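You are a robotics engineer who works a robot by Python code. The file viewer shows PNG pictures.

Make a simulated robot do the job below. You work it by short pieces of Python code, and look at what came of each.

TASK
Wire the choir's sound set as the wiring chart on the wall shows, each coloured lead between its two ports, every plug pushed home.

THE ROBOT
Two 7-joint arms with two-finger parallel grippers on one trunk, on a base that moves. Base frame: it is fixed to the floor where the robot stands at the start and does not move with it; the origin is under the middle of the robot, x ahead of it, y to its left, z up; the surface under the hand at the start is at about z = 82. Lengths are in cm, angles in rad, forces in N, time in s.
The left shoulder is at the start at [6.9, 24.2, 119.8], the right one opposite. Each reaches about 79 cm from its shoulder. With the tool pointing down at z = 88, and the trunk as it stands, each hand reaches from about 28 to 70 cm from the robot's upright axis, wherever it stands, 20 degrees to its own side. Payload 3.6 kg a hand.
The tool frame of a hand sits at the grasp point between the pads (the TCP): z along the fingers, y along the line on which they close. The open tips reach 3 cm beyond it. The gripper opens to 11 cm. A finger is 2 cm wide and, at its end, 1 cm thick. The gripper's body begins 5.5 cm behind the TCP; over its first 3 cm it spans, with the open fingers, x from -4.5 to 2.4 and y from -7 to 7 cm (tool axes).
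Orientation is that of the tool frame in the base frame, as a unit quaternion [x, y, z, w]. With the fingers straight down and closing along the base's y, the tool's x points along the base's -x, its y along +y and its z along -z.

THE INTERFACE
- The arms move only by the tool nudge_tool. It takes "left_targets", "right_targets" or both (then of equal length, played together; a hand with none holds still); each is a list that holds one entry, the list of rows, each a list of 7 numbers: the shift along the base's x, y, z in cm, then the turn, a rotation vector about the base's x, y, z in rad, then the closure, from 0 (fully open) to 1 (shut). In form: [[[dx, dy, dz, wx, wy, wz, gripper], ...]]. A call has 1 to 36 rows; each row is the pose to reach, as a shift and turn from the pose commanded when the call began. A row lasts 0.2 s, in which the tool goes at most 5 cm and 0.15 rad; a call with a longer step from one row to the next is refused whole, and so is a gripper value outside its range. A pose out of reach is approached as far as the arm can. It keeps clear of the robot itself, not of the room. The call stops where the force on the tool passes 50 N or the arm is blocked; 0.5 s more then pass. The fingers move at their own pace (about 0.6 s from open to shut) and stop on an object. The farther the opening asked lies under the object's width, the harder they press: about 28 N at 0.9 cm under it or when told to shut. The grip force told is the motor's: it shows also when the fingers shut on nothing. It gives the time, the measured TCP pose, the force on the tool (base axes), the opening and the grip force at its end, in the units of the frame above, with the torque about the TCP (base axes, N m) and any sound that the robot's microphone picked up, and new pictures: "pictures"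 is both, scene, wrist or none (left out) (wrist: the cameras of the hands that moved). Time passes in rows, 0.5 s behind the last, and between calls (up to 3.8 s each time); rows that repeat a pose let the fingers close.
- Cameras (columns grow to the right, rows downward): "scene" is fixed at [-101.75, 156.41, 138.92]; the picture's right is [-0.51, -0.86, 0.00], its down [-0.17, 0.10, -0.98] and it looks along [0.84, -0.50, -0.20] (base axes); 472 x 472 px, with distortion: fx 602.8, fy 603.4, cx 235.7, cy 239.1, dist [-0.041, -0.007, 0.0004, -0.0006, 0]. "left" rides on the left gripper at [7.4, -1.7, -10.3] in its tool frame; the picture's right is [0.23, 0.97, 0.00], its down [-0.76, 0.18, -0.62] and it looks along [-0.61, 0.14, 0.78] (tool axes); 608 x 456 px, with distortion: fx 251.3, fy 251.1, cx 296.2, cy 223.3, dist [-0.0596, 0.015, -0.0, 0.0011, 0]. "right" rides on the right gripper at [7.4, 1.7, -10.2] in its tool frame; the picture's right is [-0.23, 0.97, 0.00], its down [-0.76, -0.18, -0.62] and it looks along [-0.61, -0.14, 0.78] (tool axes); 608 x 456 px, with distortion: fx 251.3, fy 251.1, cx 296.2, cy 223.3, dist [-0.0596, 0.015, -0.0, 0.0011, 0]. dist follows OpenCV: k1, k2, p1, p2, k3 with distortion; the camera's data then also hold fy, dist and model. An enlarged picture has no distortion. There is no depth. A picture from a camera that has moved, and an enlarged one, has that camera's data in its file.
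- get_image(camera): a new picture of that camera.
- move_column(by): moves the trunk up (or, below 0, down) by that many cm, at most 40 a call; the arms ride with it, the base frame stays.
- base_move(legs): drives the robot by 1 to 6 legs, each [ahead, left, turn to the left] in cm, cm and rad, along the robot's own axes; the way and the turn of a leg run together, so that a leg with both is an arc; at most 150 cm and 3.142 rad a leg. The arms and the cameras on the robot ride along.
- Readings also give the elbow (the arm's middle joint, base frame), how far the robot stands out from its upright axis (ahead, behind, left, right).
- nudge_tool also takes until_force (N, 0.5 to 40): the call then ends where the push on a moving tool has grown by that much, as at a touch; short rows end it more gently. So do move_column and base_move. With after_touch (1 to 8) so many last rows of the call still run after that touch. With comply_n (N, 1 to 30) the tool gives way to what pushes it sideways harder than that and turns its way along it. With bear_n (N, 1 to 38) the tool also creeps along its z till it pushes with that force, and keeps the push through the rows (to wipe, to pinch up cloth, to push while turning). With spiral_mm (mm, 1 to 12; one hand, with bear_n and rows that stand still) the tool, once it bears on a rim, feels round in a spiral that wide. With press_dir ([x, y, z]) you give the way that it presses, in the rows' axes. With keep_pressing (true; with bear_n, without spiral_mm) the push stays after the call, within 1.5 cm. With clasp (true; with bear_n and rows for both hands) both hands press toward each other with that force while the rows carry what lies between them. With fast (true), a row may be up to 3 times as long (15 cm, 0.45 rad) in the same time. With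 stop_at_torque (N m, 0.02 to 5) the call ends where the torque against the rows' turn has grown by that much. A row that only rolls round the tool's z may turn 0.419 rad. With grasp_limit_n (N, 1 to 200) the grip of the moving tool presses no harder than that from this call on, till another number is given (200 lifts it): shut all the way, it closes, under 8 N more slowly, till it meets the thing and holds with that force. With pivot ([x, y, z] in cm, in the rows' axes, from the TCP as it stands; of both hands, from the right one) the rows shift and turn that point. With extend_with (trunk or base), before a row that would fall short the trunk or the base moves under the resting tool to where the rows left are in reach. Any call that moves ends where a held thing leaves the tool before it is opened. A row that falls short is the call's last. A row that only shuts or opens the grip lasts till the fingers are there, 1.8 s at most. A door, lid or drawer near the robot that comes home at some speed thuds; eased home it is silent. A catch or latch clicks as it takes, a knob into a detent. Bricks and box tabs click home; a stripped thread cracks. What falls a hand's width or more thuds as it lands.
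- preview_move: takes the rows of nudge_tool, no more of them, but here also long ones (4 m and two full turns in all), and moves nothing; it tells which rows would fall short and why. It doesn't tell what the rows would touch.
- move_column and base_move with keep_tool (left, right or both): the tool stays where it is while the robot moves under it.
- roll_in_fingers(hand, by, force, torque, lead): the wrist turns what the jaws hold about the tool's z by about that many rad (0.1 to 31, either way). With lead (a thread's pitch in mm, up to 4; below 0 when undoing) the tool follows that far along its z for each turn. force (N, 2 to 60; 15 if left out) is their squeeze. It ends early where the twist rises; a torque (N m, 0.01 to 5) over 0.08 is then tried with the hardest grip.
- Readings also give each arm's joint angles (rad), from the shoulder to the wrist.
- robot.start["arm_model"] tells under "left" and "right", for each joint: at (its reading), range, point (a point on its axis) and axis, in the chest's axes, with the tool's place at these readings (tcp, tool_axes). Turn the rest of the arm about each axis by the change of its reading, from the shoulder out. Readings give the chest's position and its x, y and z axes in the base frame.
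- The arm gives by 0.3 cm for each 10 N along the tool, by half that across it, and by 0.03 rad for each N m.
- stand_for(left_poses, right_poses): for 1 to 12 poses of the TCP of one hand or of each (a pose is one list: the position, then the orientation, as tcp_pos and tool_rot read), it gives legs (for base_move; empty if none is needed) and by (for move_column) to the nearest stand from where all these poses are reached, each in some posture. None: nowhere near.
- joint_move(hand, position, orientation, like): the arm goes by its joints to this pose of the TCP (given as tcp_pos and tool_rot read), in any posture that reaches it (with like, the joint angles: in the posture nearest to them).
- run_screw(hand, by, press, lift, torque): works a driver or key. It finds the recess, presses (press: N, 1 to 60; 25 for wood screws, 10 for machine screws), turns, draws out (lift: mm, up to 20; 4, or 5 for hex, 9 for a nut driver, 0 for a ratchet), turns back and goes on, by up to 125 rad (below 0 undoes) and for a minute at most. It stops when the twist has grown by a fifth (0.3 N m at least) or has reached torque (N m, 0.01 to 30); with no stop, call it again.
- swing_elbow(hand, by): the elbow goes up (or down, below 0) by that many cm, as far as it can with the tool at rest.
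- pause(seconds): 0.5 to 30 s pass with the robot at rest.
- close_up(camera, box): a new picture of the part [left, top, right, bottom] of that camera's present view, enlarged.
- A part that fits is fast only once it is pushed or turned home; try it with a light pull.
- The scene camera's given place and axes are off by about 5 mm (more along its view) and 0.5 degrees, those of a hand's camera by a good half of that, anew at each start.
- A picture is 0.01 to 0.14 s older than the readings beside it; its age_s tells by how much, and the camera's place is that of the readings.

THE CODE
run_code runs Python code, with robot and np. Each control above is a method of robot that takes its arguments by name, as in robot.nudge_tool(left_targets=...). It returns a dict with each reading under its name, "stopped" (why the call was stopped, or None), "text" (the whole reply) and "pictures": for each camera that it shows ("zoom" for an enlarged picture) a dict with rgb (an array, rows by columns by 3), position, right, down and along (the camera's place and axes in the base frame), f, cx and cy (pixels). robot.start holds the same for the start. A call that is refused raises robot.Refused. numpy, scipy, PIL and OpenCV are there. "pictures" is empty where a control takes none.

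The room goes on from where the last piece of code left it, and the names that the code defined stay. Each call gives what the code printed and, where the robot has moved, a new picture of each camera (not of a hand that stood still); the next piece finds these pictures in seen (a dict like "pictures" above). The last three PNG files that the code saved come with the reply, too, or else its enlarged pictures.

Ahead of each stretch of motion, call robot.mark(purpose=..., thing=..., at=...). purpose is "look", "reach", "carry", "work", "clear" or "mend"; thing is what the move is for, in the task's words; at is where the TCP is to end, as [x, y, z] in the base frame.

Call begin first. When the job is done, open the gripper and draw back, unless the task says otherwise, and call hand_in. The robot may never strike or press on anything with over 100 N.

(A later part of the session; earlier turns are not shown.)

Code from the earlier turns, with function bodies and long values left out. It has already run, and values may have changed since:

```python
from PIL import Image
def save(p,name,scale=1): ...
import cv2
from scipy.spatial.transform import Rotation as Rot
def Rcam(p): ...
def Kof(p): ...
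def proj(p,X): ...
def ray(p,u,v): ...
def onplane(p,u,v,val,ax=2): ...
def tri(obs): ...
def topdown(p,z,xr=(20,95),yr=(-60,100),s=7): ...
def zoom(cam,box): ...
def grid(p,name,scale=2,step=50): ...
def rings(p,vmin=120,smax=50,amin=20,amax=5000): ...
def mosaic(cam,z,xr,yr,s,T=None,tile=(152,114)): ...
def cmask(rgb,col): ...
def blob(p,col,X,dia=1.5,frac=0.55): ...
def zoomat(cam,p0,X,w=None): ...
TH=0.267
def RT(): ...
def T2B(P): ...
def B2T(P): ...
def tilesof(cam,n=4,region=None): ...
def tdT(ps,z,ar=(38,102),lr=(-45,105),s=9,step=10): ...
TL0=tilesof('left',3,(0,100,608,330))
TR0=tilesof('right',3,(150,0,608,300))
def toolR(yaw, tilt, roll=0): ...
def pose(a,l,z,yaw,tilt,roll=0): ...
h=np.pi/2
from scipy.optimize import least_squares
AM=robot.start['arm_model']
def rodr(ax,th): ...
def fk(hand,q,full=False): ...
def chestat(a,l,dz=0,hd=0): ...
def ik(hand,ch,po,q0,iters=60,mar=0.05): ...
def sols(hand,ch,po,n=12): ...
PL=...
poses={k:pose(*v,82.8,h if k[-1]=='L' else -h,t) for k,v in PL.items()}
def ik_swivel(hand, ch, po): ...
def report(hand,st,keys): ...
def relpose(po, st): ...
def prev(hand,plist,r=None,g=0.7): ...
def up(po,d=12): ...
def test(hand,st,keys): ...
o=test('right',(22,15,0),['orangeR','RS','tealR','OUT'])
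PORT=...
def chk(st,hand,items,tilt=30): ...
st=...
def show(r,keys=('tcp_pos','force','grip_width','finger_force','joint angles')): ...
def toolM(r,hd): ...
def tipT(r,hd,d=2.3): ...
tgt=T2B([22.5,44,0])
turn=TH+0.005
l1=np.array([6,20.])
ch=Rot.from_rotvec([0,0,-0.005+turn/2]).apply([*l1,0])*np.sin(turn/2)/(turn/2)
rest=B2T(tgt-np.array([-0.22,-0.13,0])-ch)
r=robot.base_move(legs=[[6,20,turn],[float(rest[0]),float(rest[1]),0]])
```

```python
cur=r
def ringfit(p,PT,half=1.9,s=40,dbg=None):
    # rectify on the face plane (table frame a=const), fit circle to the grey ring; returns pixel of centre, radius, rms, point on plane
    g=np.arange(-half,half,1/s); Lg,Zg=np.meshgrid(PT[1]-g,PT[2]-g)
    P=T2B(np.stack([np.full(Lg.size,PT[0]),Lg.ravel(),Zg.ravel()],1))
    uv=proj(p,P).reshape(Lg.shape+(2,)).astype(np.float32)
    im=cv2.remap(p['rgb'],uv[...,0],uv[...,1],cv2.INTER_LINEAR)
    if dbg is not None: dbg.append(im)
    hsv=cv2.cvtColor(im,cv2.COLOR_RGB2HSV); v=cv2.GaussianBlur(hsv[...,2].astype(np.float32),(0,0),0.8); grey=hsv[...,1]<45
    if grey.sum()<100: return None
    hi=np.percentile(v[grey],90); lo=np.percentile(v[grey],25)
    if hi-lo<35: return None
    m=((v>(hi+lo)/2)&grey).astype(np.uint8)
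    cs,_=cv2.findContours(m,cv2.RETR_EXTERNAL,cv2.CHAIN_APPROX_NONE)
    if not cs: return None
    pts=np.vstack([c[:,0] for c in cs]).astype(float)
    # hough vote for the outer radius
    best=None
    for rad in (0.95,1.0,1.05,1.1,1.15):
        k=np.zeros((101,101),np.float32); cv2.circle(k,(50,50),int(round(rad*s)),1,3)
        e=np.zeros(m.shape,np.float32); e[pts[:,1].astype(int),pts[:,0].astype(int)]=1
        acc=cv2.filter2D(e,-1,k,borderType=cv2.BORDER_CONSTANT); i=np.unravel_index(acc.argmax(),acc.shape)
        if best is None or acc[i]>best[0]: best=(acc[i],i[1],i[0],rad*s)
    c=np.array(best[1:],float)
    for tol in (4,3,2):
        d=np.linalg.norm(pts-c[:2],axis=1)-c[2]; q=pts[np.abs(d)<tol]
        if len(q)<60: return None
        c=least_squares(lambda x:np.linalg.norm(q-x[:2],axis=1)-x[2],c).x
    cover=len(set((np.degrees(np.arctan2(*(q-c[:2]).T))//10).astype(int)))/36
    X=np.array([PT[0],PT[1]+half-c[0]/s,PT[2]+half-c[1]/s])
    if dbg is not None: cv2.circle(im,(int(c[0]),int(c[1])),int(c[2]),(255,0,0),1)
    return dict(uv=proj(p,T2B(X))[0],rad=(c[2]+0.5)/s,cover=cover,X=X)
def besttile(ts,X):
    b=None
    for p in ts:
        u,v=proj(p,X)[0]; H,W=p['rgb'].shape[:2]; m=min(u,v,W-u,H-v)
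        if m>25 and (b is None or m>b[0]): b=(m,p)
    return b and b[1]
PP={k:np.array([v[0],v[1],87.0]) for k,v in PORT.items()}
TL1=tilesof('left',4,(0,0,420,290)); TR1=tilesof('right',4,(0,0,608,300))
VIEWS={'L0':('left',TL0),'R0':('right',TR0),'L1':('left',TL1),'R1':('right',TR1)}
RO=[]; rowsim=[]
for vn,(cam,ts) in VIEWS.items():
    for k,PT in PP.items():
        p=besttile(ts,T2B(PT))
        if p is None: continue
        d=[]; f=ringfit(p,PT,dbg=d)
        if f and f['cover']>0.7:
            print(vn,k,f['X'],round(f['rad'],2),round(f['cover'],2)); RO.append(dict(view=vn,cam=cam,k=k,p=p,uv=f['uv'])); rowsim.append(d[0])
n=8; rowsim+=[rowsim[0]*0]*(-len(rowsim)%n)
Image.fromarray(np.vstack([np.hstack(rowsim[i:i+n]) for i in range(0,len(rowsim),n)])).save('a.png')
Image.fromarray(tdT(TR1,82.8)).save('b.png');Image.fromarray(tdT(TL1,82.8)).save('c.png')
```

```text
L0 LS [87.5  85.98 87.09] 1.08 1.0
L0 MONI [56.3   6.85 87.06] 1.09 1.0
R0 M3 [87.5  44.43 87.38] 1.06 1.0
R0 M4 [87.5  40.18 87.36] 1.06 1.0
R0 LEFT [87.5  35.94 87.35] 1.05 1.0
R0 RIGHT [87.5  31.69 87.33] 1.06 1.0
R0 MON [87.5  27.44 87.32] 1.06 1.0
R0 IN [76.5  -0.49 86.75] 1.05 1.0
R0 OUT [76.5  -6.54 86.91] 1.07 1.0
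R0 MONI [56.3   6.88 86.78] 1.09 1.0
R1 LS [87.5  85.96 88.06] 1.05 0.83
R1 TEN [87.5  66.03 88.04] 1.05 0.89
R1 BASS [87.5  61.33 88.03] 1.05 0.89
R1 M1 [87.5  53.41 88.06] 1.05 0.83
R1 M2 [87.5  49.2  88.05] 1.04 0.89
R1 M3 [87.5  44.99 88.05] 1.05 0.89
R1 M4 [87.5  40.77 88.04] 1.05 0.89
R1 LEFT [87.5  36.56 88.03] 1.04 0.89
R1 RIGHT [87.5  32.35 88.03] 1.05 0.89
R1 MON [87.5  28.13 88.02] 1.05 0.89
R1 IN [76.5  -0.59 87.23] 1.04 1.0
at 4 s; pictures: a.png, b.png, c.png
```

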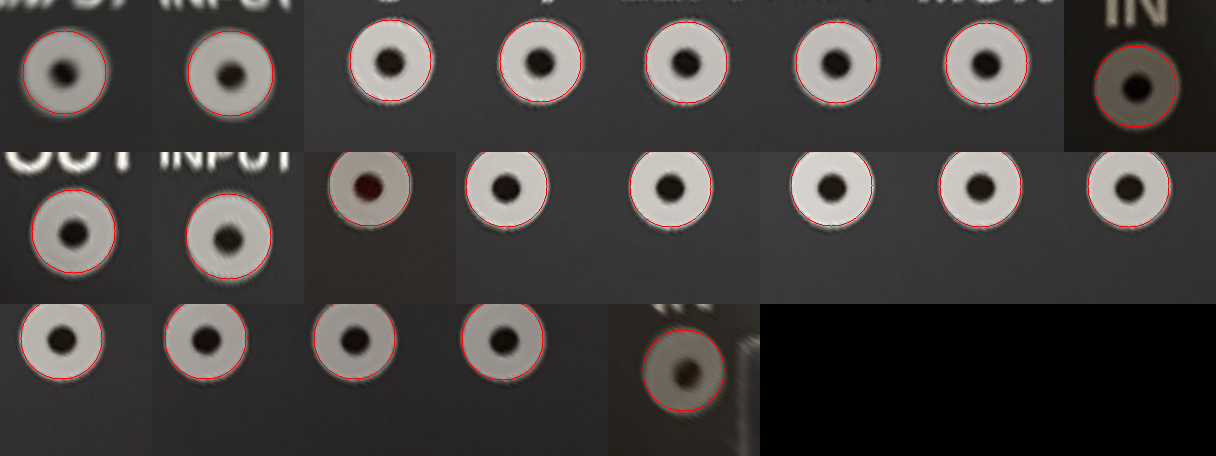

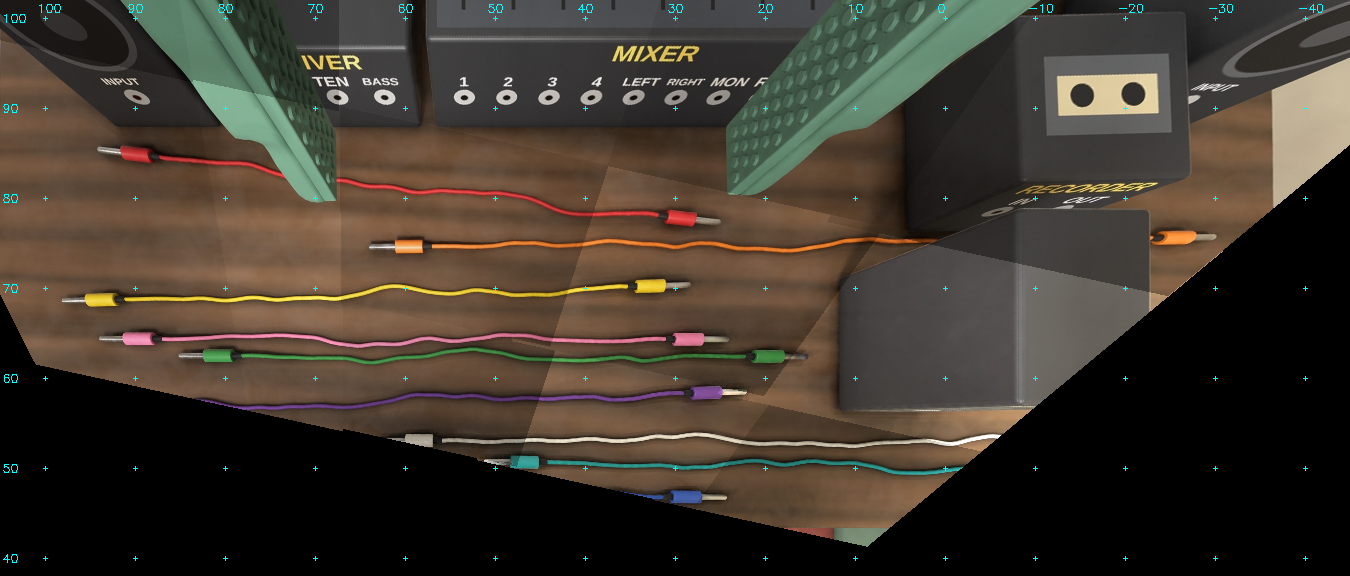

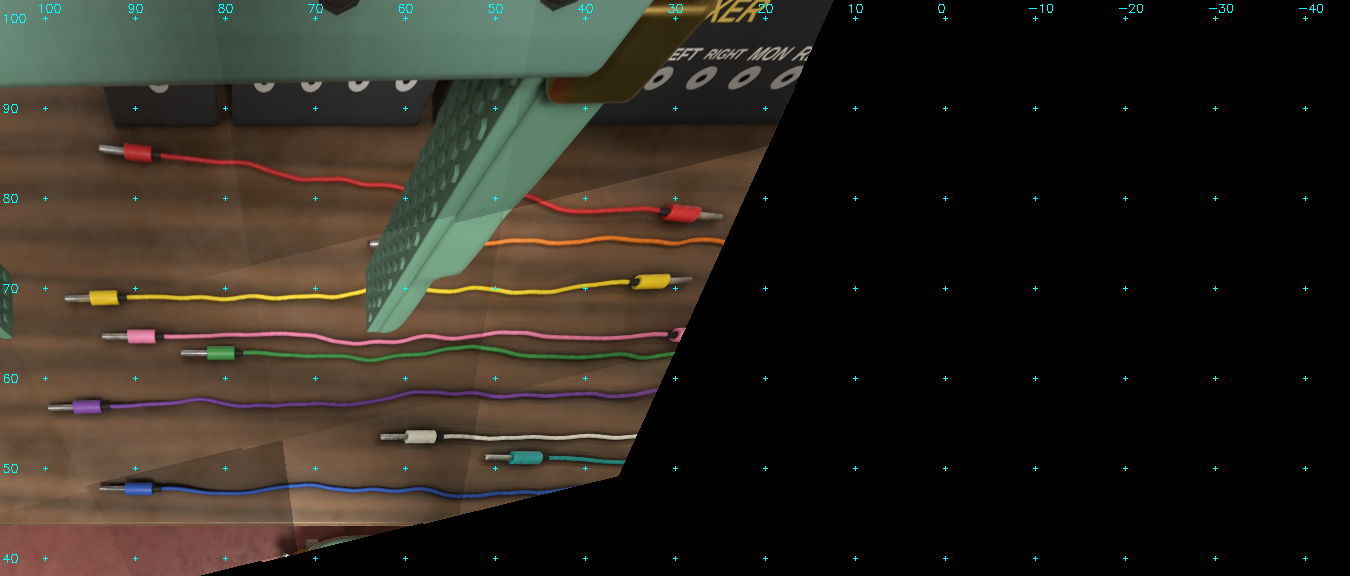

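```python
def cmask(rgb,col):
    hsv=cv2.cvtColor(cv2.GaussianBlur(rgb,(0,0),0.8),cv2.COLOR_RGB2HSV).astype(int); h,s,v=hsv[...,0],hsv[...,1],hsv[...,2]
    if col=='red': m=((h<6)|(h>173))&(s>135)&(v>60)
    if col=='orange': m=(h>=7)&(h<=19)&(((s>175)&(v>100))|((s>120)&(v>185)))
    if col=='yellow': m=(h>=20)&(h<=36)&(s>95)&(v>90)
    if col=='green': m=(h>=42)&(h<=74)&(s>75)&(v>40)
    if col=='teal': m=(h>=76)&(h<=98)&(s>105)&(v>50)
    if col=='blue': m=(h>=104)&(h<=124)&(s>80)&(v>50)
    if col=='purple': m=(h>=126)&(h<=152)&(s>60)&(v>45)
    if col=='pink': m=(h>=156)&(h<=178)&(s>45)&(s<160)&(v>95)
    if col=='white': m=(s<55)&(v>125)
    return m.astype(np.uint8)
PR,PLEN=0.72,3.0
def cylpts(C,d,r,L,n=24):
    d=d/np.linalg.norm(d); e1=np.cross(d,[0.01,0.02,1]); e1/=np.linalg.norm(e1); e2=np.cross(d,e1)
    a=np.linspace(0,2*np.pi,n,endpoint=False); ring=r*(np.outer(np.cos(a),e1)+np.outer(np.sin(a),e2))
    return np.vstack([C+ring+d*L/2,C+ring-d*L/2])
from scipy.spatial import ConvexHull
def hulld(uv,pts):
    eq=ConvexHull(uv).equations; return (pts@eq[:,:2].T+eq[:,2]).max(1)
def plugcontour(p,col,CT,yaw):
    d=T2B([np.cos(yaw),np.sin(yaw),0]); C=T2B(CT); sc=p['f']/np.dot(C-p['position'],p['along'])
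    m=cmask(p['rgb'],col)
    roi=np.zeros_like(m); cv2.fillConvexPoly(roi,cv2.convexHull(proj(p,cylpts(C,d,PR+0.7,PLEN+2)).astype(np.int32)),1); m&=roi
    m=cv2.morphologyEx(m,cv2.MORPH_CLOSE,np.ones((3,3),np.uint8))
    k=max(3,int((0.8 if col=='white' else 0.55)*sc))|1
    mo=cv2.morphologyEx(m,cv2.MORPH_OPEN,cv2.getStructuringElement(cv2.MORPH_ELLIPSE,(k,k)))
    n,lab,st,ce=cv2.connectedComponentsWithStats(mo)
    if n<2: return None
    i=1+np.argmax(st[1:,4]); kk=int(0.25*sc)|1
    m2=m&cv2.dilate((lab==i).astype(np.uint8),np.ones((2*kk+1,2*kk+1),np.uint8))
    n,lab,st,ce=cv2.connectedComponentsWithStats(m2); m2=(lab==1+np.argmax(st[1:,4])).astype(np.uint8)
    hm=np.zeros_like(m2); cv2.fillConvexPoly(hm,cv2.convexHull(cv2.findNonZero(m2)),1)
    return max(cv2.findContours(hm,cv2.RETR_EXTERNAL,cv2.CHAIN_APPROX_NONE)[0],key=len)[:,0].astype(float),sc
def plugfit(p,col,CT,yaw,free=False,dbg=None):
    o=plugcontour(p,col,CT,yaw)
    if o is None: return None
    pts,sc=o; c0=B2T(onplane(p,*pts.mean(0),CT[2]))
    def mdl(x): return proj(p,cylpts(T2B([x[0],x[1],CT[2]]),T2B([np.cos(x[2]),np.sin(x[2]),0]),*(x[3:] if free else (PR,PLEN))))
    s=least_squares(lambda x:(hulld(mdl(x),pts)+0.5)/sc,[c0[0],c0[1],yaw]+([PR,PLEN] if free else []),loss='soft_l1',f_scale=0.03)
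    x=s.x; rms=np.sqrt(np.mean(s.fun**2)); X=np.array([x[0],x[1],CT[2]]); uv=proj(p,T2B(X))[0]
    if dbg is not None:
        im=p['rgb'].copy(); cv2.polylines(im,[cv2.convexHull((mdl(x)*16).astype(np.int32))],True,(0,255,255),1,cv2.LINE_AA,4)
        w=int(9*sc); dbg.append(cv2.resize(cv2.getRectSubPix(im,(w,w*2//3),tuple(map(float,uv))),(180,120),interpolation=cv2.INTER_AREA))
    return dict(X=X,yaw=x[2],rms=rms,uv=uv,dims=x[3:])
def sheet(ims,name,n=7):
    ims=list(ims)+[ims[0]*0]*(-len(ims)%n); Image.fromarray(np.vstack([np.hstack(ims[i:i+n]) for i in range(0,len(ims),n)])).save(name)
PL['redL']=(85,89.7); PL['pinkL']=(64.4,89.5)
PO_=[]; ims=[]
for vn,(cam,ts) in VIEWS.items():
    for k,v in PL.items():
        CT=np.array([*v,82.75]); p=besttile(ts,T2B(CT))
        if p is None: continue
        d=[]; f=plugfit(p,k[:-1],CT,h if k[-1]=='L' else -h,True,d)
        if f and f['rms']<0.06 and abs(f['dims'][1]-3)<0.35 and abs(f['dims'][0]-0.72)<0.12:
            print(vn,k,f['X'],round(f['yaw'],2),round(f['rms'],3),f['dims']); PO_.append(dict(view=vn,cam=cam,k=k,p=p,uv=f['uv'])); ims+=d
sheet(ims,'a.png')
```

```text
L0 redR [77.55 29.58 82.75] -1.72 0.033 [0.8 3.1]
L0 yellowR [70.02 32.96 82.75] -1.55 0.029 [0.8  3.19]
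L0 pinkR [64.19 28.79 82.75] -1.56 0.025 [0.77 3.14]
L0 greenR [62.31 20.02 82.75] -1.59 0.025 [0.73 3.08]
L0 purpleR [58.33 26.86 82.75] -1.54 0.031 [0.72 3.15]
L0 whiteL [53.01 58.6  82.75] 1.55 0.043 [0.72 2.66]
L0 tealL [50.7  46.87 82.75] 1.55 0.026 [0.7  2.79]
L0 tealR [ 50.01 -13.77  82.75] -1.59 0.032 [0.7  2.79]
L0 blueR [46.88 29.1  82.75] -1.58 0.023 [0.72 3.18]
R0 orangeR [ 75.29 -24.98  82.75] -1.57 0.037 [0.77 2.88]
R0 greenR [62.24 20.18 82.75] -1.57 0.032 [0.75 2.84]
R0 purpleR [58.26 27.09 82.75] -1.54 0.034 [0.74 2.68]
R0 whiteR [ 52.76 -26.22  82.75] -1.58 0.032 [0.73 2.92]
R0 tealR [ 49.79 -13.75  82.75] -1.59 0.027 [0.72 3.01]
R0 blueR [46.78 29.39 82.75] -1.57 0.041 [0.72 2.71]
L1 redR [78.34 29.29 82.75] -1.68 0.027 [0.76 2.84]
L1 redL [85.09 89.72 82.75] 1.47 0.023 [0.78 2.93]
L1 yellowL [68.97 93.5  82.75] 1.61 0.019 [0.76 2.93]
L1 pinkL [64.68 89.34 82.75] 1.57 0.017 [0.75 2.97]
L1 greenL [62.83 80.5  82.75] 1.58 0.023 [0.74 3.14]
L1 purpleL [56.85 95.34 82.75] 1.61 0.022 [0.73 2.85]
L1 whiteL [53.53 58.31 82.75] 1.58 0.02 [0.7 2.9]
L1 tealL [51.17 46.65 82.75] 1.57 0.036 [0.7 2.9]
L1 blueL [47.75 89.62 82.75] 1.57 0.02 [0.72 2.92]
R1 redR [77.83 29.43 82.75] -1.71 0.024 [0.78 3.01]
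R1 redL [84.89 89.83 82.75] 1.46 0.035 [0.76 2.69]
R1 yellowR [70.28 32.8  82.75] -1.55 0.019 [0.76 3.  ]
R1 pinkR [64.36 28.58 82.75] -1.57 0.018 [0.74 2.95]
R1 greenL [62.52 80.78 82.75] 1.57 0.028 [0.73 2.79]
R1 greenR [62.45 19.74 82.75] -1.57 0.023 [0.75 2.94]
R1 purpleR [58.41 26.62 82.75] -1.54 0.022 [0.73 2.93]
R1 tealL [50.7  46.77 82.75] 1.56 0.02 [0.69 3.09]
R1 blueR [46.84 28.85 82.75] -1.57 0.023 [0.72 2.94]
at 4 s; pictures: a.png
```

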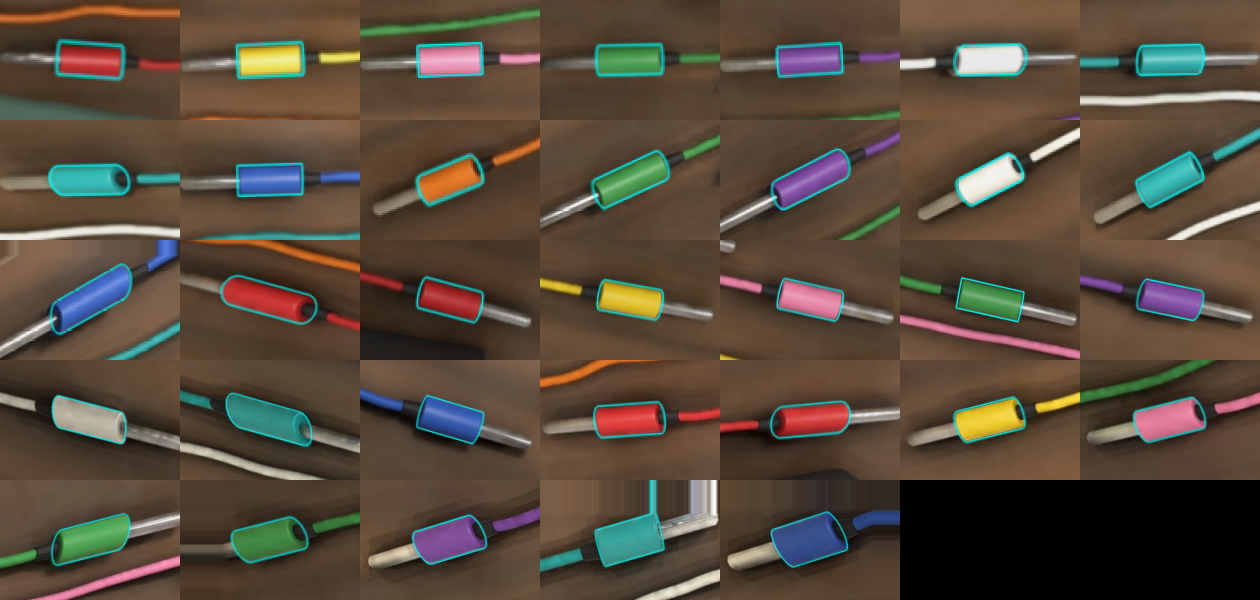

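```python
CAL={'left':np.zeros(6),'right':np.zeros(6)}
def corr(p,x):
    R=Rcam(p); U,_,Vt=np.linalg.svd(R); R=U@Vt
    q=dict(p); q['position']=np.array(p['position'],float)+R.T@x[:3]; R2=Rot.from_rotvec(x[3:]).as_matrix()@R
    q['right'],q['down'],q['along']=R2; return q
BOX=dict(LS='LS',SOP='RC',ALTO='RC',TEN='RC',BASS='RC',IN='RE',OUT='RE',RS='RS',MONI='MO'); 
for k in ['M1','M2','M3','M4','LEFT','RIGHT','MON','REC','TAPE']: BOX[k]='MX'
IDX=dict(zip(['M1','M2','M3','M4','LEFT','RIGHT','MON','REC','TAPE'],range(9))); IDX.update(SOP=0,ALTO=1,TEN=2,BASS=3,IN=0,OUT=1,LS=0,RS=0,MONI=0)
BX0=dict(LS=[88.3,85.9,86.6,0,0],RC=[88.3,75.4,86.6,4.7,0],MX=[88.3,53.3,86.6,4.23,0],RE=[76.7,-0.5,86.6,6.05,0],RS=[88.3,-19.3,86.6,0,0],MO=[56.4,6.87,86.6,0,0])
def portpos(BX,k):
    b=BX[BOX[k]]; i=IDX[k]; return np.array([b[0]+i*b[3]*b[4],b[1]-i*b[3],b[2]])
EXTRA=[]  # direct measures: (port, axis, value, sigma)
def BA(verbose=True):
    global CAL,BX,PLX,ZPL,VC
    views=sorted({o['view'] for o in RO+PO_}); pk=sorted({o['k'] for o in PO_}); bk=list(BX0)
    init={}
    for o in PO_: init[o['k']]=B2T(onplane(o['p'],*o['uv'],82.75))[:2]
    x0=np.r_[np.zeros(12),np.zeros(6*len(views)),82.75,np.ravel([init[k] for k in pk]),np.ravel([BX0[k] for k in bk]),86.6]
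    def un(x):
        c={'left':x[:6],'right':x[6:12]}; i=12; v={n:x[i+6*j:i+6*j+6] for j,n in enumerate(views)}; i+=6*len(views)
        z=x[i]; i+=1; pl={k:np.r_[x[i+2*j:i+2*j+2],z] for j,k in enumerate(pk)}; i+=2*len(pk)
        bx={k:x[i+5*j:i+5*j+5] for j,k in enumerate(bk)}; return c,v,z,pl,bx,x[-1]
    allo=RO+PO_; 
    RC_=np.array([Rcam(corr(o['p'],np.zeros(6))) for o in allo]); PC=np.array([o['p']['position'] for o in allo],float)
    dn=np.array([Rcam(o['p'])@ray(o['p'],*o['uv']) for o in allo]); dn=dn[:,:2]/dn[:,2:]
    sig=np.array([o.get('sig',0.0006) for o in RO]+[o.get('sig',0.0015) for o in PO_])
    def res(x):
        c,v,z,pl,bx,zp=un(x)
        X=T2B(np.array([portpos(bx,o['k']) for o in RO]+[pl[o['k']] for o in PO_])); D=np.array([c[o['cam']]+v[o['view']] for o in allo])
        Xc=Rot.from_rotvec(D[:,3:]).apply(np.einsum('nij,nj->ni',RC_,X-PC)-D[:,:3])
        e=((Xc[:,:2]/Xc[:,2:]-dn)/sig[:,None]).ravel()
        pr=[c[k]/np.r_[[0.25]*3,[0.005]*3] for k in c]+[v[n]/np.r_[[0.03]*3,[0.001]*3] for n in views]
        pr+=[(bx[k]-BX0[k])/[3,3,3,0.5,0.02] for k in bk]+[[(bx[k][2]-zp)/0.1 for k in bk]]+[[(z-82.75)/0.5]]
        pr+=[[(portpos(bx,k)[ax]-val)/sg for k,ax,val,sg in EXTRA]]
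        return np.r_[e,np.concatenate(pr)]
    s=least_squares(res,x0,loss='soft_l1',f_scale=2,x_scale='jac'); CAL,VC,ZPL,PLX,BX,zp=un(s.x)
    sd=un(np.sqrt(np.diag(np.linalg.inv(s.jac.T@s.jac))))
    if verbose:
        e=s.fun[:2*len(allo)]; print('rms ring',np.sqrt(np.mean(e[:2*len(RO)]**2)).round(2),'plug',np.sqrt(np.mean(e[2*len(RO):]**2)).round(2),'zplug',ZPL.round(3),sd[2].round(3))
        for k in CAL: print(k,CAL[k][:3],CAL[k][3:]*1000,'sd',sd[0][k][:3],sd[0][k][3:]*1000)
        for k in bk: print(k,BX[k][:4],round(BX[k][4],4),'sd',sd[4][k][:3])
    for k in PP: PP[k]=portpos(BX,k)
BA()
def addrings(vn,cam,ts,keys=None,cov=0.7,verbose=True,half=1.9):
    global RO
    RO=[o for o in RO if not(o['view']==vn and (keys is None or o['k'] in keys))]; ims=[]
    for k in keys or PP:
        p=besttile(ts,T2B(PP[k]))
        if p is None: continue
        d=[]; f=ringfit(corr(p,CAL[cam]),PP[k],dbg=d,half=half)
        if f and f['cover']>cov and abs(f['rad']-1.07)<0.08:
            if verbose: print(vn,k,f['X']-PP[k],round(f['rad'],3),round(f['cover'],2))
            RO.append(dict(view=vn,cam=cam,k=k,p=p,uv=f['uv'])); ims+=d
    return ims
for vn,(cam,ts) in VIEWS.items(): addrings(vn,cam,ts,verbose=False)
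BA(); print(PLX)
```

```text
rms ring 0.17 plug 0.31 zplug 82.92 0.188
left [ 0.09  0.01 -0.1 ] [ 4.91  1.38 -5.62] sd [0.18 0.19 0.18] [2.72 1.6  1.57]
right [ 0.03 -0.02  0.17] [ 4.09  0.55 -4.84] sd [0.18 0.2  0.18] [2.92 1.41 1.48]
LS [88.78 86.67 87.03 -0.  ] 0.0 sd [0.28 0.25 0.23]
RC [88.67 75.85 87.03  4.8 ] -0.0055 sd [0.3  0.26 0.23]
MX [88.59 53.33 86.99  4.3 ] -0.0073 sd [0.26 0.22 0.21]
RE [76.56 -0.62 87.07  6.03] 0.0159 sd [0.27 0.23 0.21]
RS [ 88.3  -19.3   87.03   0.  ] -0.0 sd [3.   3.   0.23]
MO [56.49  6.77 87.04  0.  ] 0.0 sd [0.23 0.21 0.2 ]
rms ring 0.17 plug 0.33 zplug 82.909 0.186
left [ 0.04  0.07 -0.08] [ 3.89  0.28 -6.19] sd [0.17 0.19 0.17] [2.63 1.35 1.58]
right [ 0.04 -0.09  0.14] [ 5.83  0.15 -4.78] sd [0.18 0.2  0.18] [2.66 1.37 1.46]
LS [88.79 86.72 87.05 -0.  ] -0.0 sd [0.28 0.25 0.22]
RC [88.66 75.92 87.06  4.81] -0.0017 sd [0.3  0.26 0.23]
MX [88.61 53.37 87.03  4.3 ] -0.0064 sd [0.26 0.22 0.2 ]
RE [76.6  -0.61 87.09  6.03] 0.0165 sd [0.27 0.23 0.2 ]
RS [ 88.3  -19.3   87.06  -0.  ] -0.0 sd [3.   3.   0.23]
MO [56.53  6.79 87.05  0.  ] 0.0 sd [0.23 0.2  0.2 ]
{'blueL': array([47.91, 89.87, 82.91]), 'blueR': array([47.15, 29.21, 82.91]), 'greenL': array([62.95, 80.69, 82.91]), 'greenR': array([62.59, 20.04, 82.91]), 'orangeR': array([ 75.5 , -25.05,  82.91]), 'pinkL': array([64.86, 89.5 , 82.91]), 'pinkR': array([64.55, 28.81, 82.91]), 'purpleL': array([57.06, 95.56, 82.91]), 'purpleR': array([58.62, 26.92, 82.91]), 'redL': array([85.37, 89.75, 82.91]), 'redR': array([77.98, 29.57, 82.91]), 'tealL': array([51.06, 46.98, 82.91]), 'tealR': array([ 50.03, -13.66,  82.91]), 'whiteL': array([53.43, 58.65, 82.91]), 'whiteR': array([ 52.96, -26.13,  82.91]), 'yellowL': array([69.2 , 93.65, 82.91]), 'yellowR': array([70.45, 32.96, 82.91])}
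at 4 s; pictures: none, as the robot has not moved
```

```python
def toolpts(r,hd,Pt): return np.array(r[hd+'_tcp_pos'])+np.atleast_2d(Pt)@toolM(r,hd).T
def drawfing(p,r,hd,w):
    im=p['rgb'].copy(); q=corr(p,CAL[hd])
    for sy in (1,-1):
        for P in [[(1,w,3),(-1,w,3),(-1,w,-4),(1,w,-4)],[(1,w,3),(1,w+1,3),(1,w+1,0),(1,w,0)]]:
            uv=proj(q,toolpts(r,hd,np.array(P)*[1,sy,1])); cv2.polylines(im,[(uv*16).astype(np.int32)],True,(255,0,0),1,cv2.LINE_AA,4)
    return im
A_=[]
for hd,boxes in [('right',[[140,175,260,265],[360,135,480,225]]),('left',[[110,135,230,225],[350,175,470,265]])]:
    A_.append(np.hstack([drawfing(zoom(hd,b),cur,hd,5.5) for b in boxes]))
Image.fromarray(np.vstack(A_)).save('a.png')
z=zoom('scene',[155,135,245,225]); save(z,'b.png',2)
```

```text
at 4 s; pictures: a.png, b.png
```

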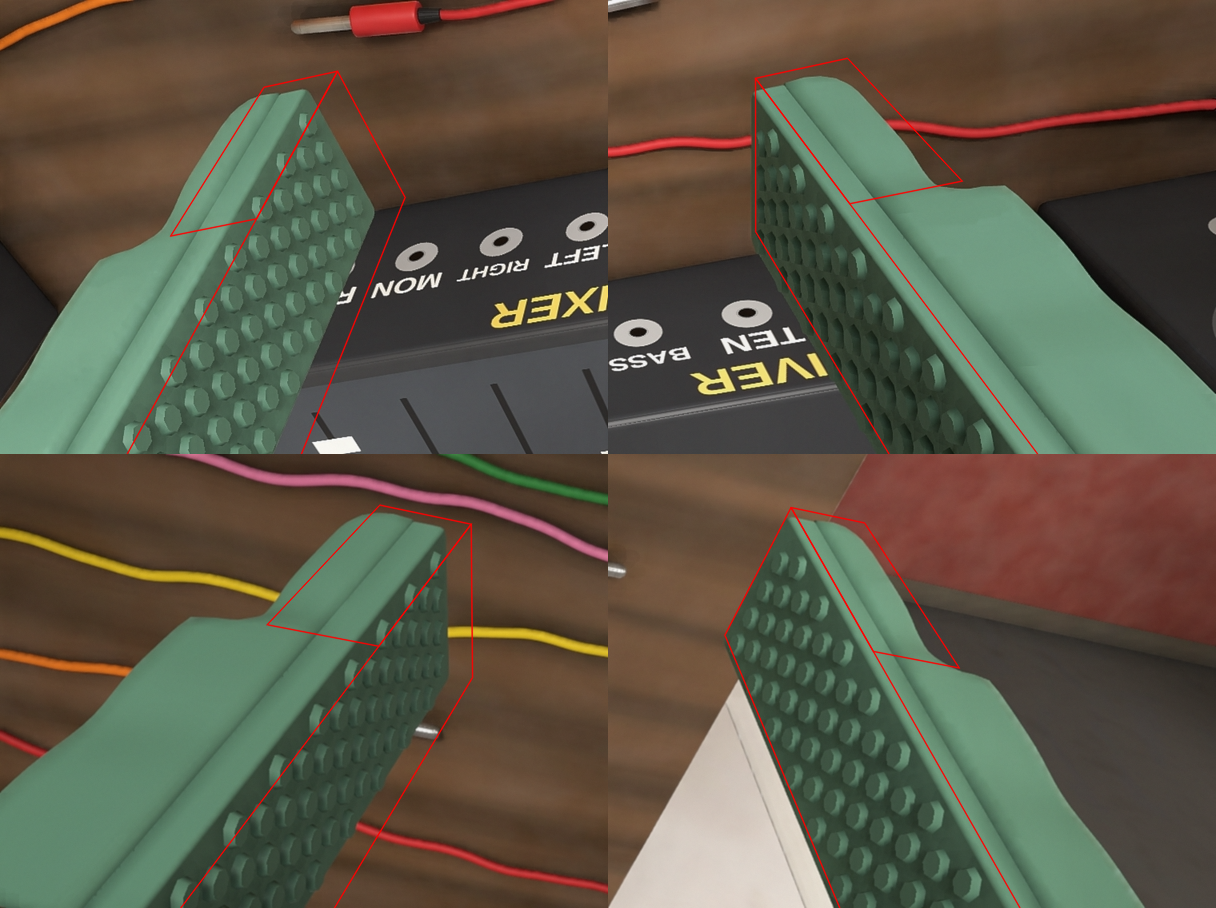

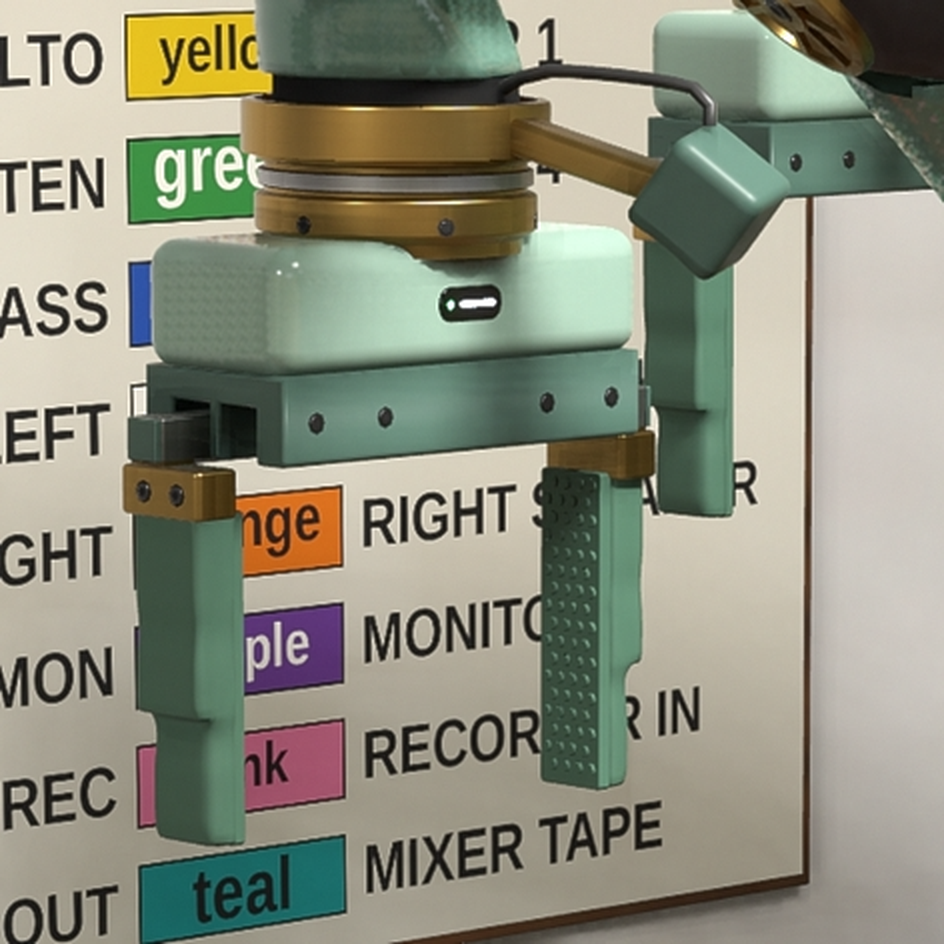

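```python
from scipy.interpolate import PchipInterpolator
GZ=2.9; TILT=np.radians(30)
def gval(w): return float(np.clip(1-w/11.0,0,1))
def W(a,l,z,yaw=0,tilt=30,roll=0,w=2.8): return np.array([a,l,z,np.radians(yaw),np.radians(tilt),np.radians(roll),w],float)
def w2pose(x):
    R=toolR(x[3],x[4],x[5]); return T2B(x[:3])-GZ*R[:,2],Rot.from_matrix(R)
GW={'left':11.0,'right':11.0}
def curW(hd,r=None,like=None):
    r=r or cur; R=toolM(r,hd); P=B2T(np.array(r[hd+'_tcp_pos'])+GZ*R[:,2])
    M=RT().T@R@np.diag([-1,1,-1.]); e=Rot.from_matrix(M).as_euler('ZXY')
    return np.r_[P,e[0],-e[2],e[1],GW[hd]]
def fmt(x): return np.r_[x[:3],np.degrees(x[3:6]),x[6]].round(2)
def dense(hd,wps,n=400):
    X=np.array([curW(hd)]+list(wps)); 
    seg=[max(np.linalg.norm(w2pose(X[i+1])[0]-w2pose(X[i])[0])/4.0,(w2pose(X[i+1])[1]*w2pose(X[i])[1].inv()).magnitude()/0.125,0.3) for i in range(len(X)-1)]
    seg=np.array(seg)**0.75; s=np.r_[0,np.cumsum(seg)]/sum(seg)
    D=PchipInterpolator(s,X)(np.linspace(0,1,n)); ps=[w2pose(x) for x in D]
    c=np.r_[0,np.cumsum([max(np.linalg.norm(ps[i+1][0]-ps[i][0])/4.6,(ps[i+1][1]*ps[i][1].inv()).magnitude()/0.14,1e-5) for i in range(n-1)])]
    return D,c
def ease(N):
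    k=min(3,N/2); tt=np.arange(N)+0.5; v=np.minimum(1,np.minimum(tt,N-tt)/k*0.8+0.2); return np.cumsum(v)/v.sum()
def plan(paths,slow=1.0,N=None,hold=0):
    dd={hd:dense(hd,w) for hd,w in paths.items()}; cmax=max(c[-1] for D,c in dd.values())*slow
    if N is None:
        N=2
        while np.diff(np.r_[0,ease(N)]).max()*cmax>1: N+=1
    out={}; WW={}
    for hd,(D,c) in dd.items():
        P0=np.array(cur[hd+'_tcp_pos']); Q0=Rot.from_quat(cur[hd+'_tool_rot']); rows=[]; WW[hd]=[]
        for f in ease(N):
            x=np.array([np.interp(f*c[-1],c,D[:,j]) for j in range(7)]); P,Q=w2pose(x); WW[hd].append(x)
            rows.append([float(v) for v in np.r_[P-P0,(Q*Q0.inv()).as_rotvec(),gval(x[6])]])
        out[hd+'_targets']=[rows+[rows[-1]]*hold]
    return out,WW
def go(paths,slow=1.0,N=None,hold=0,check=True,**kw):
    global cur
    o,WW=plan(paths,slow,N,hold)
    if check:
        pv=robot.preview_move(**o)['text']
        if 'every row' not in pv or 'short' in pv: print('NOT MOVED:',pv); return None
    cur=robot.nudge_tool(**o,**kw)
    for hd in paths: GW[hd]=paths[hd][-1][6]
    st(list(paths)); return cur
def pv(paths,slow=1.0):
    o,WW=plan(paths,slow); print(len(list(o.values())[0][0]),'rows:',robot.preview_move(**o)['text'])
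def st(hands=('left','right')):
    print('t',cur['time'],'stopped:',cur['stopped'],'chest z',cur['chest position'][2],{k:v for k,v in cur.items() if 'sound' in k or 'heard' in k})
    for hd in hands: print(' ',hd,fmt(curW(hd))[:6],'F',B2T(cur[hd+'_force']),'w',cur[hd+'_grip_width'],'gf',cur[hd+'_finger_force'],'q',np.array(cur[hd+'_joint angles']))
def mark(purpose,thing,x): robot.mark(purpose=purpose,thing=thing,at=[float(v) for v in w2pose(x)[0]])
st()
hoverR=W(78,29.6+1,88.5,-98)
pv({'right':[W(72,40,104,-60,20,w=4),hoverR,W(78,29.6,82.9,-98),W(76,29,92,-95),W(60,28,110,-70)]})
def chest(): return np.array(cur['chest position']),np.array(cur['chest axes']).T
def po7(x): P,Q=w2pose(x); return [float(v) for v in P]+[float(v) for v in Q.as_quat()]
for x in [W(74,76,100,70),W(80,76,83,70),W(87,75.9,87,0)]:
    print([(o[0],o[1],o[2].min().round(2)) for o in ik_swivel('left',chest(),po7(x)) if o[1][5]>0 and o[0]>=90 and o[0]<=140])
```

```text
t 4.0 stopped: None chest z 120.04 {}
  left [ 49.91  80.23 116.07   0.69   0.36   0.07] F [-0.02  0.32 -0.5 ] w 11.01 gf 0.1 q [ 0.59  2.25 -0.09  2.28  2.86 -1.78  1.04]
  right [ 62.92  51.44 119.91   0.8    0.02   0.11] F [ 0.48 -0.13  0.6 ] w 11.0 gf 0.0 q [ 2.33 -0.06 -1.63  1.29 -1.62  2.03 -2.46]
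25 rows: every row is in reach
[(100, array([ 1.88,  0.81, -1.82,  1.84, -2.66,  2.16, -1.68]), np.float64(0.2)), (110, array([ 2.05,  0.76, -2.06,  1.84, -2.44,  1.96, -1.52]), np.float64(0.42)), (110, array([-1.09,  2.38,  1.09,  1.84, -2.44,  1.96, -1.52]), np.float64(0.06)), (120, array([ 2.2 ,  0.69, -2.27,  1.84, -2.25,  1.76, -1.4 ]), np.float64(0.3)), (120, array([-0.94,  2.45,  0.87,  1.84, -2.25,  1.76, -1.4 ]), np.float64(0.11)), (130, array([ 2.32,  0.59, -2.45,  1.84, -2.07,  1.57, -1.31]), np.float64(0.12)), (130, array([-0.82,  2.55,  0.69,  1.84, -2.07,  1.57, -1.31]), np.float64(0.02))]
[(100, array([ 1.48,  0.6 , -1.79,  1.37, -2.7 ,  1.75, -1.54]), np.float64(0.16)), (110, array([ 1.6 ,  0.57, -2.  ,  1.37, -2.52,  1.62, -1.42]), np.float64(0.34)), (120, array([ 1.71,  0.51, -2.19,  1.37, -2.35,  1.48, -1.32]), np.float64(0.37)), (130, array([ 1.8 ,  0.45, -2.37,  1.37, -2.18,  1.34, -1.24]), np.float64(0.19)), (140, array([ 1.87,  0.36, -2.54,  1.37, -2.01,  1.2 , -1.17]), np.float64(0.02))]
[(90, array([ 1.4 ,  0.84, -1.53,  1.41, -2.38,  1.08, -2.71]), np.float64(0.29)), (100, array([ 1.56,  0.83, -1.79,  1.41, -2.26,  0.96, -2.6 ]), np.float64(0.4)), (110, array([ 1.71,  0.79, -2.03,  1.41, -2.14,  0.83, -2.5 ]), np.float64(0.5)), (120, array([ 1.83,  0.73, -2.26,  1.41, -2.02,  0.7 , -2.4 ]), np.float64(0.31)), (130, array([ 1.93,  0.66, -2.46,  1.41, -1.9 ,  0.56, -2.32]), np.float64(0.11))]
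at 4 s; pictures: scene
```

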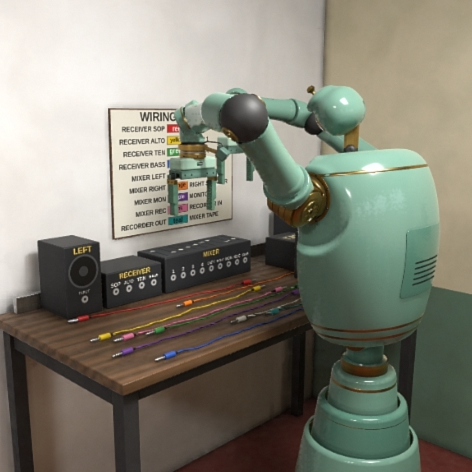

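```python
mark('reach','red lead',W(78,29.6,87.5,-98))
go({'right':[W(73,38,103,-62,20,w=4.5),W(78,29.6,87.5,-98)]})
def look(hd): return corr(robot.get_image(camera=hd)['pictures'][hd],CAL[hd])
def zlook(hd,XT,size):
    # enlarged picture round table-frame point XT covering about size cm
    p=robot.get_image(camera=hd)['pictures'][hd]; q=corr(p,CAL[hd]); X=T2B(XT)
    w=min(600,max(102,size*p['f']/np.dot(X-q['position'],q['along'])))
    return zoomat(hd,q,X,w)
NV=[2]
def seeplug(hd,k,CT=None,yaw=None,add=True,free=False):
    CT=np.array(PLX[k] if CT is None else CT,float); CT[2]=ZPL; yaw=(h if k[-1]=='L' else -h) if yaw is None else yaw
    z=zlook(hd,CT,11); d=[]; f=plugfit(corr(z,CAL[hd]),k[:-1],CT,yaw,free,d)
    print(k,'seen',f['X'],'yaw',np.degrees(f['yaw']).round(1),'rms',f['rms'].round(3),f['dims'],'expected',CT)
    if add: PO_.append(dict(view=f"{hd}{cur['time']}",cam=hd,k=k,p=z,uv=f['uv'],sig=0.003))
    return f,d[0],z
f,d,z=seeplug('right','redR',yaw=-1.71,free=True); save(z,'a.png'); sheet([d],'b.png',1)
```

```text
t 7.8 stopped: None chest z 120.3 {}
  right [ 78.1   29.65  87.64 -98.32  29.95  -0.27] F [ 0.14 -0.25  0.6 ] w 2.77 gf 0.0 q [ 1.71 -0.02 -2.16  0.94 -2.06  1.9  -1.09]
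redR seen [78.13 29.62 82.91] yaw -97.4 rms 0.049 [0.72 2.43] expected [77.98 29.57 82.91]
at 8 s; pictures: scene, right, a.png, b.png
```

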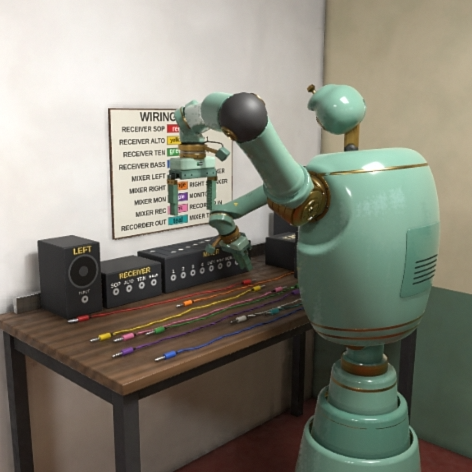

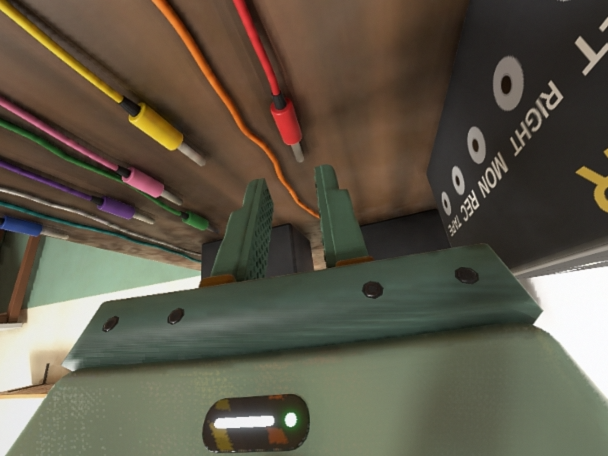

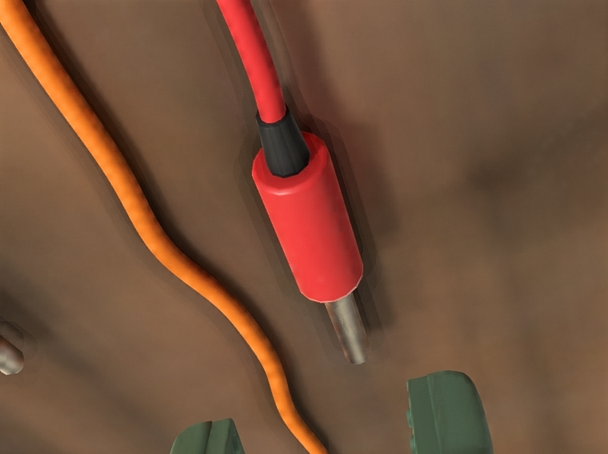

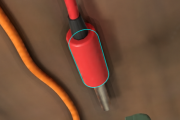

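```python
def plugcontour(p,col,CT,yaw,d=None):
    d=T2B([np.cos(yaw),np.sin(yaw),0]) if d is None else d; C=T2B(CT); sc=p['f']/np.dot(C-p['position'],p['along'])
    m=cmask(p['rgb'],col)
    roi=np.zeros_like(m); cv2.fillConvexPoly(roi,cv2.convexHull(proj(p,cylpts(C,d,PR+0.7,PLEN+2)).astype(np.int32)),1); m&=roi
    k=max(3,int((0.8 if col=='white' else 0.55)*sc))|1
    mc=cv2.morphologyEx(m,cv2.MORPH_CLOSE,np.ones((3,3),np.uint8))
    mo=cv2.morphologyEx(mc,cv2.MORPH_OPEN,cv2.getStructuringElement(cv2.MORPH_ELLIPSE,(k,k)))
    n,lab,st_,ce=cv2.connectedComponentsWithStats(mo)
    if n<2: return None
    i=1+np.argmax(st_[1:,4]); kk=int((0.25 if col=='white' else 0.8)*sc)|1
    m2=mc&cv2.dilate((lab==i).astype(np.uint8),np.ones((2*kk+1,2*kk+1),np.uint8))
    n,lab,st_,ce=cv2.connectedComponentsWithStats(m2); m2=(lab==1+np.argmax(st_[1:,4])).astype(np.uint8)
    pts=max(cv2.findContours(m2,cv2.RETR_EXTERNAL,cv2.CHAIN_APPROX_NONE)[0],key=len)[:,0].astype(float)
    return pts[hulld(pts,pts)>-max(1.5,0.03*sc)],sc
PO_.pop()
f,d,z=seeplug('right','redR',yaw=-1.71,free=True)
def seerings(hd,keys,size=6,cov=0.7,half=1.9):
    ims=[]; vn=f"{hd}{cur['time']}"
    for k in keys:
        z=zlook(hd,PP[k],size)
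        if z is not None: ims+=addrings(vn,hd,[z],[k],cov,half=half)
    return ims
ims=seerings('right',['RIGHT','MON','REC','TAPE']); BA(); sheet(ims,'a.png',4); sheet([d],'b.png',1); print(PLX['redR'])
```

```text
redR seen [78.15 29.83 82.91] yaw -97.0 rms 0.008 [0.71 2.85] expected [77.98 29.57 82.91]
right7.8 RIGHT [0.   0.22 0.08] 1.057 1.0
right7.8 MON [0.   0.21 0.09] 1.062 1.0
right7.8 REC [0.   0.22 0.1 ] 1.06 1.0
right7.8 TAPE [0.   0.23 0.11] 1.067 1.0
rms ring 0.2 plug 0.39 zplug 82.906 0.166
left [ 0.15  0.08 -0.02] [ 5.71  0.13 -4.98] sd [0.1  0.17 0.12] [2.23 1.17 1.41]
right [ 0.18 -0.09  0.18] [ 7.06 -0.77 -3.52] sd [0.09 0.14 0.13] [1.65 1.16 1.25]
LS [88.8  86.83 87.13 -0.  ] 0.0 sd [0.14 0.16 0.2 ]
RC [88.7  76.05 87.13  4.81] -0.0005 sd [0.18 0.17 0.21]
MX [88.65 53.53 87.13  4.3 ] -0.0044 sd [0.08 0.09 0.17]
RE [76.77 -0.42 87.15  6.03] 0.0188 sd [0.09 0.07 0.18]
RS [ 88.3  -19.3   87.13  -0.  ] -0.0 sd [3.   3.   0.21]
MO [56.67  6.93 87.11  0.  ] 0.0 sd [0.08 0.07 0.18]
[78.2  29.68 82.91]
at 8 s; pictures: a.png, b.png
```

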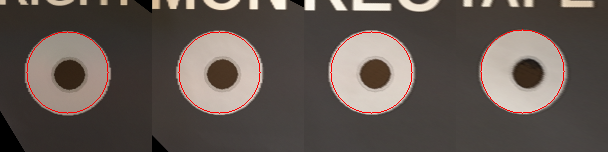

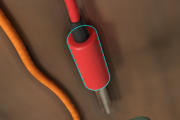

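```python
PR,PLEN=0.71,2.9
mark('reach','red lead',W(78.2,29.7,82.9,-97))
go({'right':[W(78.2,29.7,83.6,-97)]})
x=curW('right'); print(fmt(x))
go({'right':[W(78.2,29.7,82.5,-97)]},N=10,until_force=2.5)
print(cur['text'])
```

```text
t 8.8 stopped: None chest z 120.3 {}
  right [ 78.17  29.47  83.55 -96.86  30.17   0.16] F [0.49 0.28 0.1 ] w 2.77 gf 0.0 q [ 1.62 -0.04 -2.17  0.87 -2.09  1.83 -1.08]
[ 78.17  29.47  83.55 -96.86  30.17   0.16   2.8 ]
t 11.5 stopped: stopped in row 10 (right hand): the force on the tool changed by as much as was asked; the commanded pose now lies on the row's line, as far along as the tool got chest z 120.3 {}
  right [ 78.27  29.91  82.6  -96.83  30.1    0.24] F [ 0.57 -0.57  2.5 ] w 2.77 gf 0.1 q [ 1.59 -0.07 -2.18  0.82 -2.09  1.82 -1.09]
time: 11.5
left_tcp_pos: [26.98, 90.55, 118.96]
left_tool_rot: [-0.139, 0.99, 0.001, 0.003]
left_force: [0.1, 0.6, 0.4]
left_torque: [0.03, -0.03, 0.01]
left_grip_width: 11.01
left_finger_force: 0.0
left_joint angles: [0.581, 2.25, -0.094, 2.288, 2.85, -1.773, 1.038]
left_elbow: [-1.78, 94.34, 138.94]
right_tcp_pos: [67.38, 50.94, 85.11]
right_tool_rot: [0.631, 0.731, -0.168, 0.198]
right_force: [0.7, -0.4, 2.5]
right_torque: [-0.05, 0.02, -0.01]
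right_grip_width: 2.77
right_finger_force: 0.1
right_joint angles: [1.587, -0.066, -2.18, 0.817, -2.087, 1.817, -1.094]
right_elbow: [51.53, 38.4, 114.95]
right joints allow a turn about the tool's z of: [4.363, -1.92]
trunk travel left (down, up): [-31.7, 44.7]
robot x, y, heading: [10.75, 47.43, 0.276]
stands out: [62.0, 30.2, 56.5, 30.3]
chest position: [15.28, 48.64, 120.3]
chest axes: [[0.9526, 0.2736, -0.1334], [-0.2761, 0.9611, -0.0001], [0.1282, 0.0369, 0.9911]]
stopped in row 10 (right hand): the force on the tool changed by as much as was asked; the commanded pose now lies on the row's line, as far along as the tool got
at 12 s; pictures: scene, right
```

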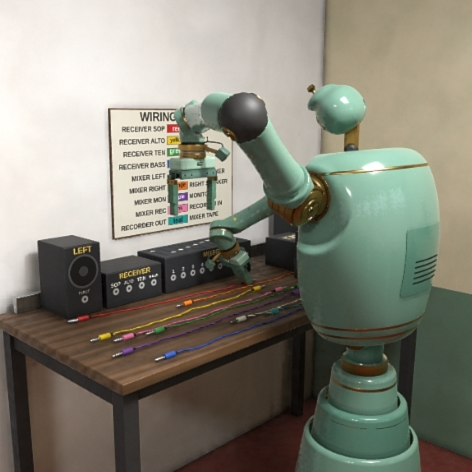

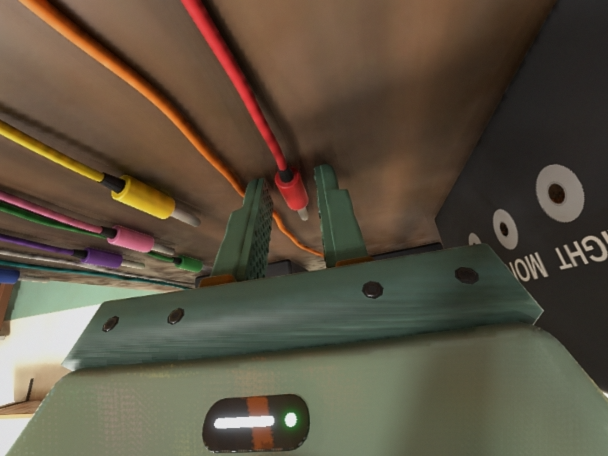

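```python
CMD={hd:curW(hd) for hd in ['left','right']}
def dense(hd,wps,n=400):
    X=np.array([CMD[hd]]+list(wps)); 
    seg=[max(np.linalg.norm(w2pose(X[i+1])[0]-w2pose(X[i])[0])/4.0,(w2pose(X[i+1])[1]*w2pose(X[i])[1].inv()).magnitude()/0.125,0.3) for i in range(len(X)-1)]
    seg=np.array(seg)**0.75; s=np.r_[0,np.cumsum(seg)]/sum(seg)
    D=PchipInterpolator(s,X)(np.linspace(0,1,n)); ps=[w2pose(x) for x in D]
    c=np.r_[0,np.cumsum([max(np.linalg.norm(ps[i+1][0]-ps[i][0])/4.6,(ps[i+1][1]*ps[i][1].inv()).magnitude()/0.14,1e-5) for i in range(n-1)])]
    return D,c
def rowof(hd,x):
    P0,Q0=w2pose(CMD[hd]); P,Q=w2pose(x); return [float(v) for v in np.r_[P-P0,(Q*Q0.inv()).as_rotvec(),gval(x[6])]]
def plan(paths,slow=1.0,N=None,hold=0):
    dd={hd:dense(hd,w) for hd,w in paths.items()}; cmax=max(c[-1] for D,c in dd.values())*slow
    if N is None:
        N=2
        while np.diff(np.r_[0,ease(N)]).max()*cmax>1: N+=1
    out={}; WW={}
    for hd,(D,c) in dd.items():
        WW[hd]=[np.array([np.interp(f*c[-1],c,D[:,j]) for j in range(7)]) for f in ease(N)]
        rows=[rowof(hd,x) for x in WW[hd]]; out[hd+'_targets']=[rows+[rows[-1]]*hold]
    return out,WW
def after(ends):
    for hd,x in ends.items():
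        GW[hd]=x[6]; CMD[hd]=curW(hd) if cur['stopped'] else np.array(x,float)
    st(list(ends))
def go(paths,slow=1.0,N=None,hold=0,check=True,**kw):
    global cur
    o,WW=plan(paths,slow,N,hold)
    if check:
        t_=robot.preview_move(**o)['text']
        if 'short' in t_: print('NOT MOVED:',t_); raise RuntimeError('out of reach')
    cur=robot.nudge_tool(**o,**kw); after({hd:w[-1] for hd,w in paths.items()}); return cur
def rowsgo(seq,**kw):
    global cur
    cur=robot.nudge_tool(**{hd+'_targets':[[rowof(hd,x) for x in xs]] for hd,xs in seq.items()},**kw); after({hd:xs[-1] for hd,xs in seq.items()}); return cur
def mod(x,**k):
    x=np.array(x,float)
    for n,v in k.items():
        i=dict(a=0,l=1,z=2,yaw=3,tilt=4,roll=5,w=6)[n.lstrip('d')] 
        v=np.radians(v) if i in (3,4,5) else v
        x[i]=x[i]+v if n[0]=='d' else v
    return x
x=mod(CMD['right'],z=82.72,l=29.85,a=78.22)
mark('reach','red lead',x)
rowsgo({'right':[x,mod(x,w=0)]})
z=zlook('right',curW('right')[:3],8); save(z,'a.png'); ZG=z
```

```text
t 12.2 stopped: None chest z 120.3 {}
  right [ 78.06  29.99  82.7  -96.9   29.8   -0.3 ] F [-0.28 -0.65  0.8 ] w 1.28 gf 28.0 q [ 1.59 -0.06 -2.17  0.83 -2.08  1.82 -1.1 ]
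at 12 s; pictures: scene, right, a.png
```

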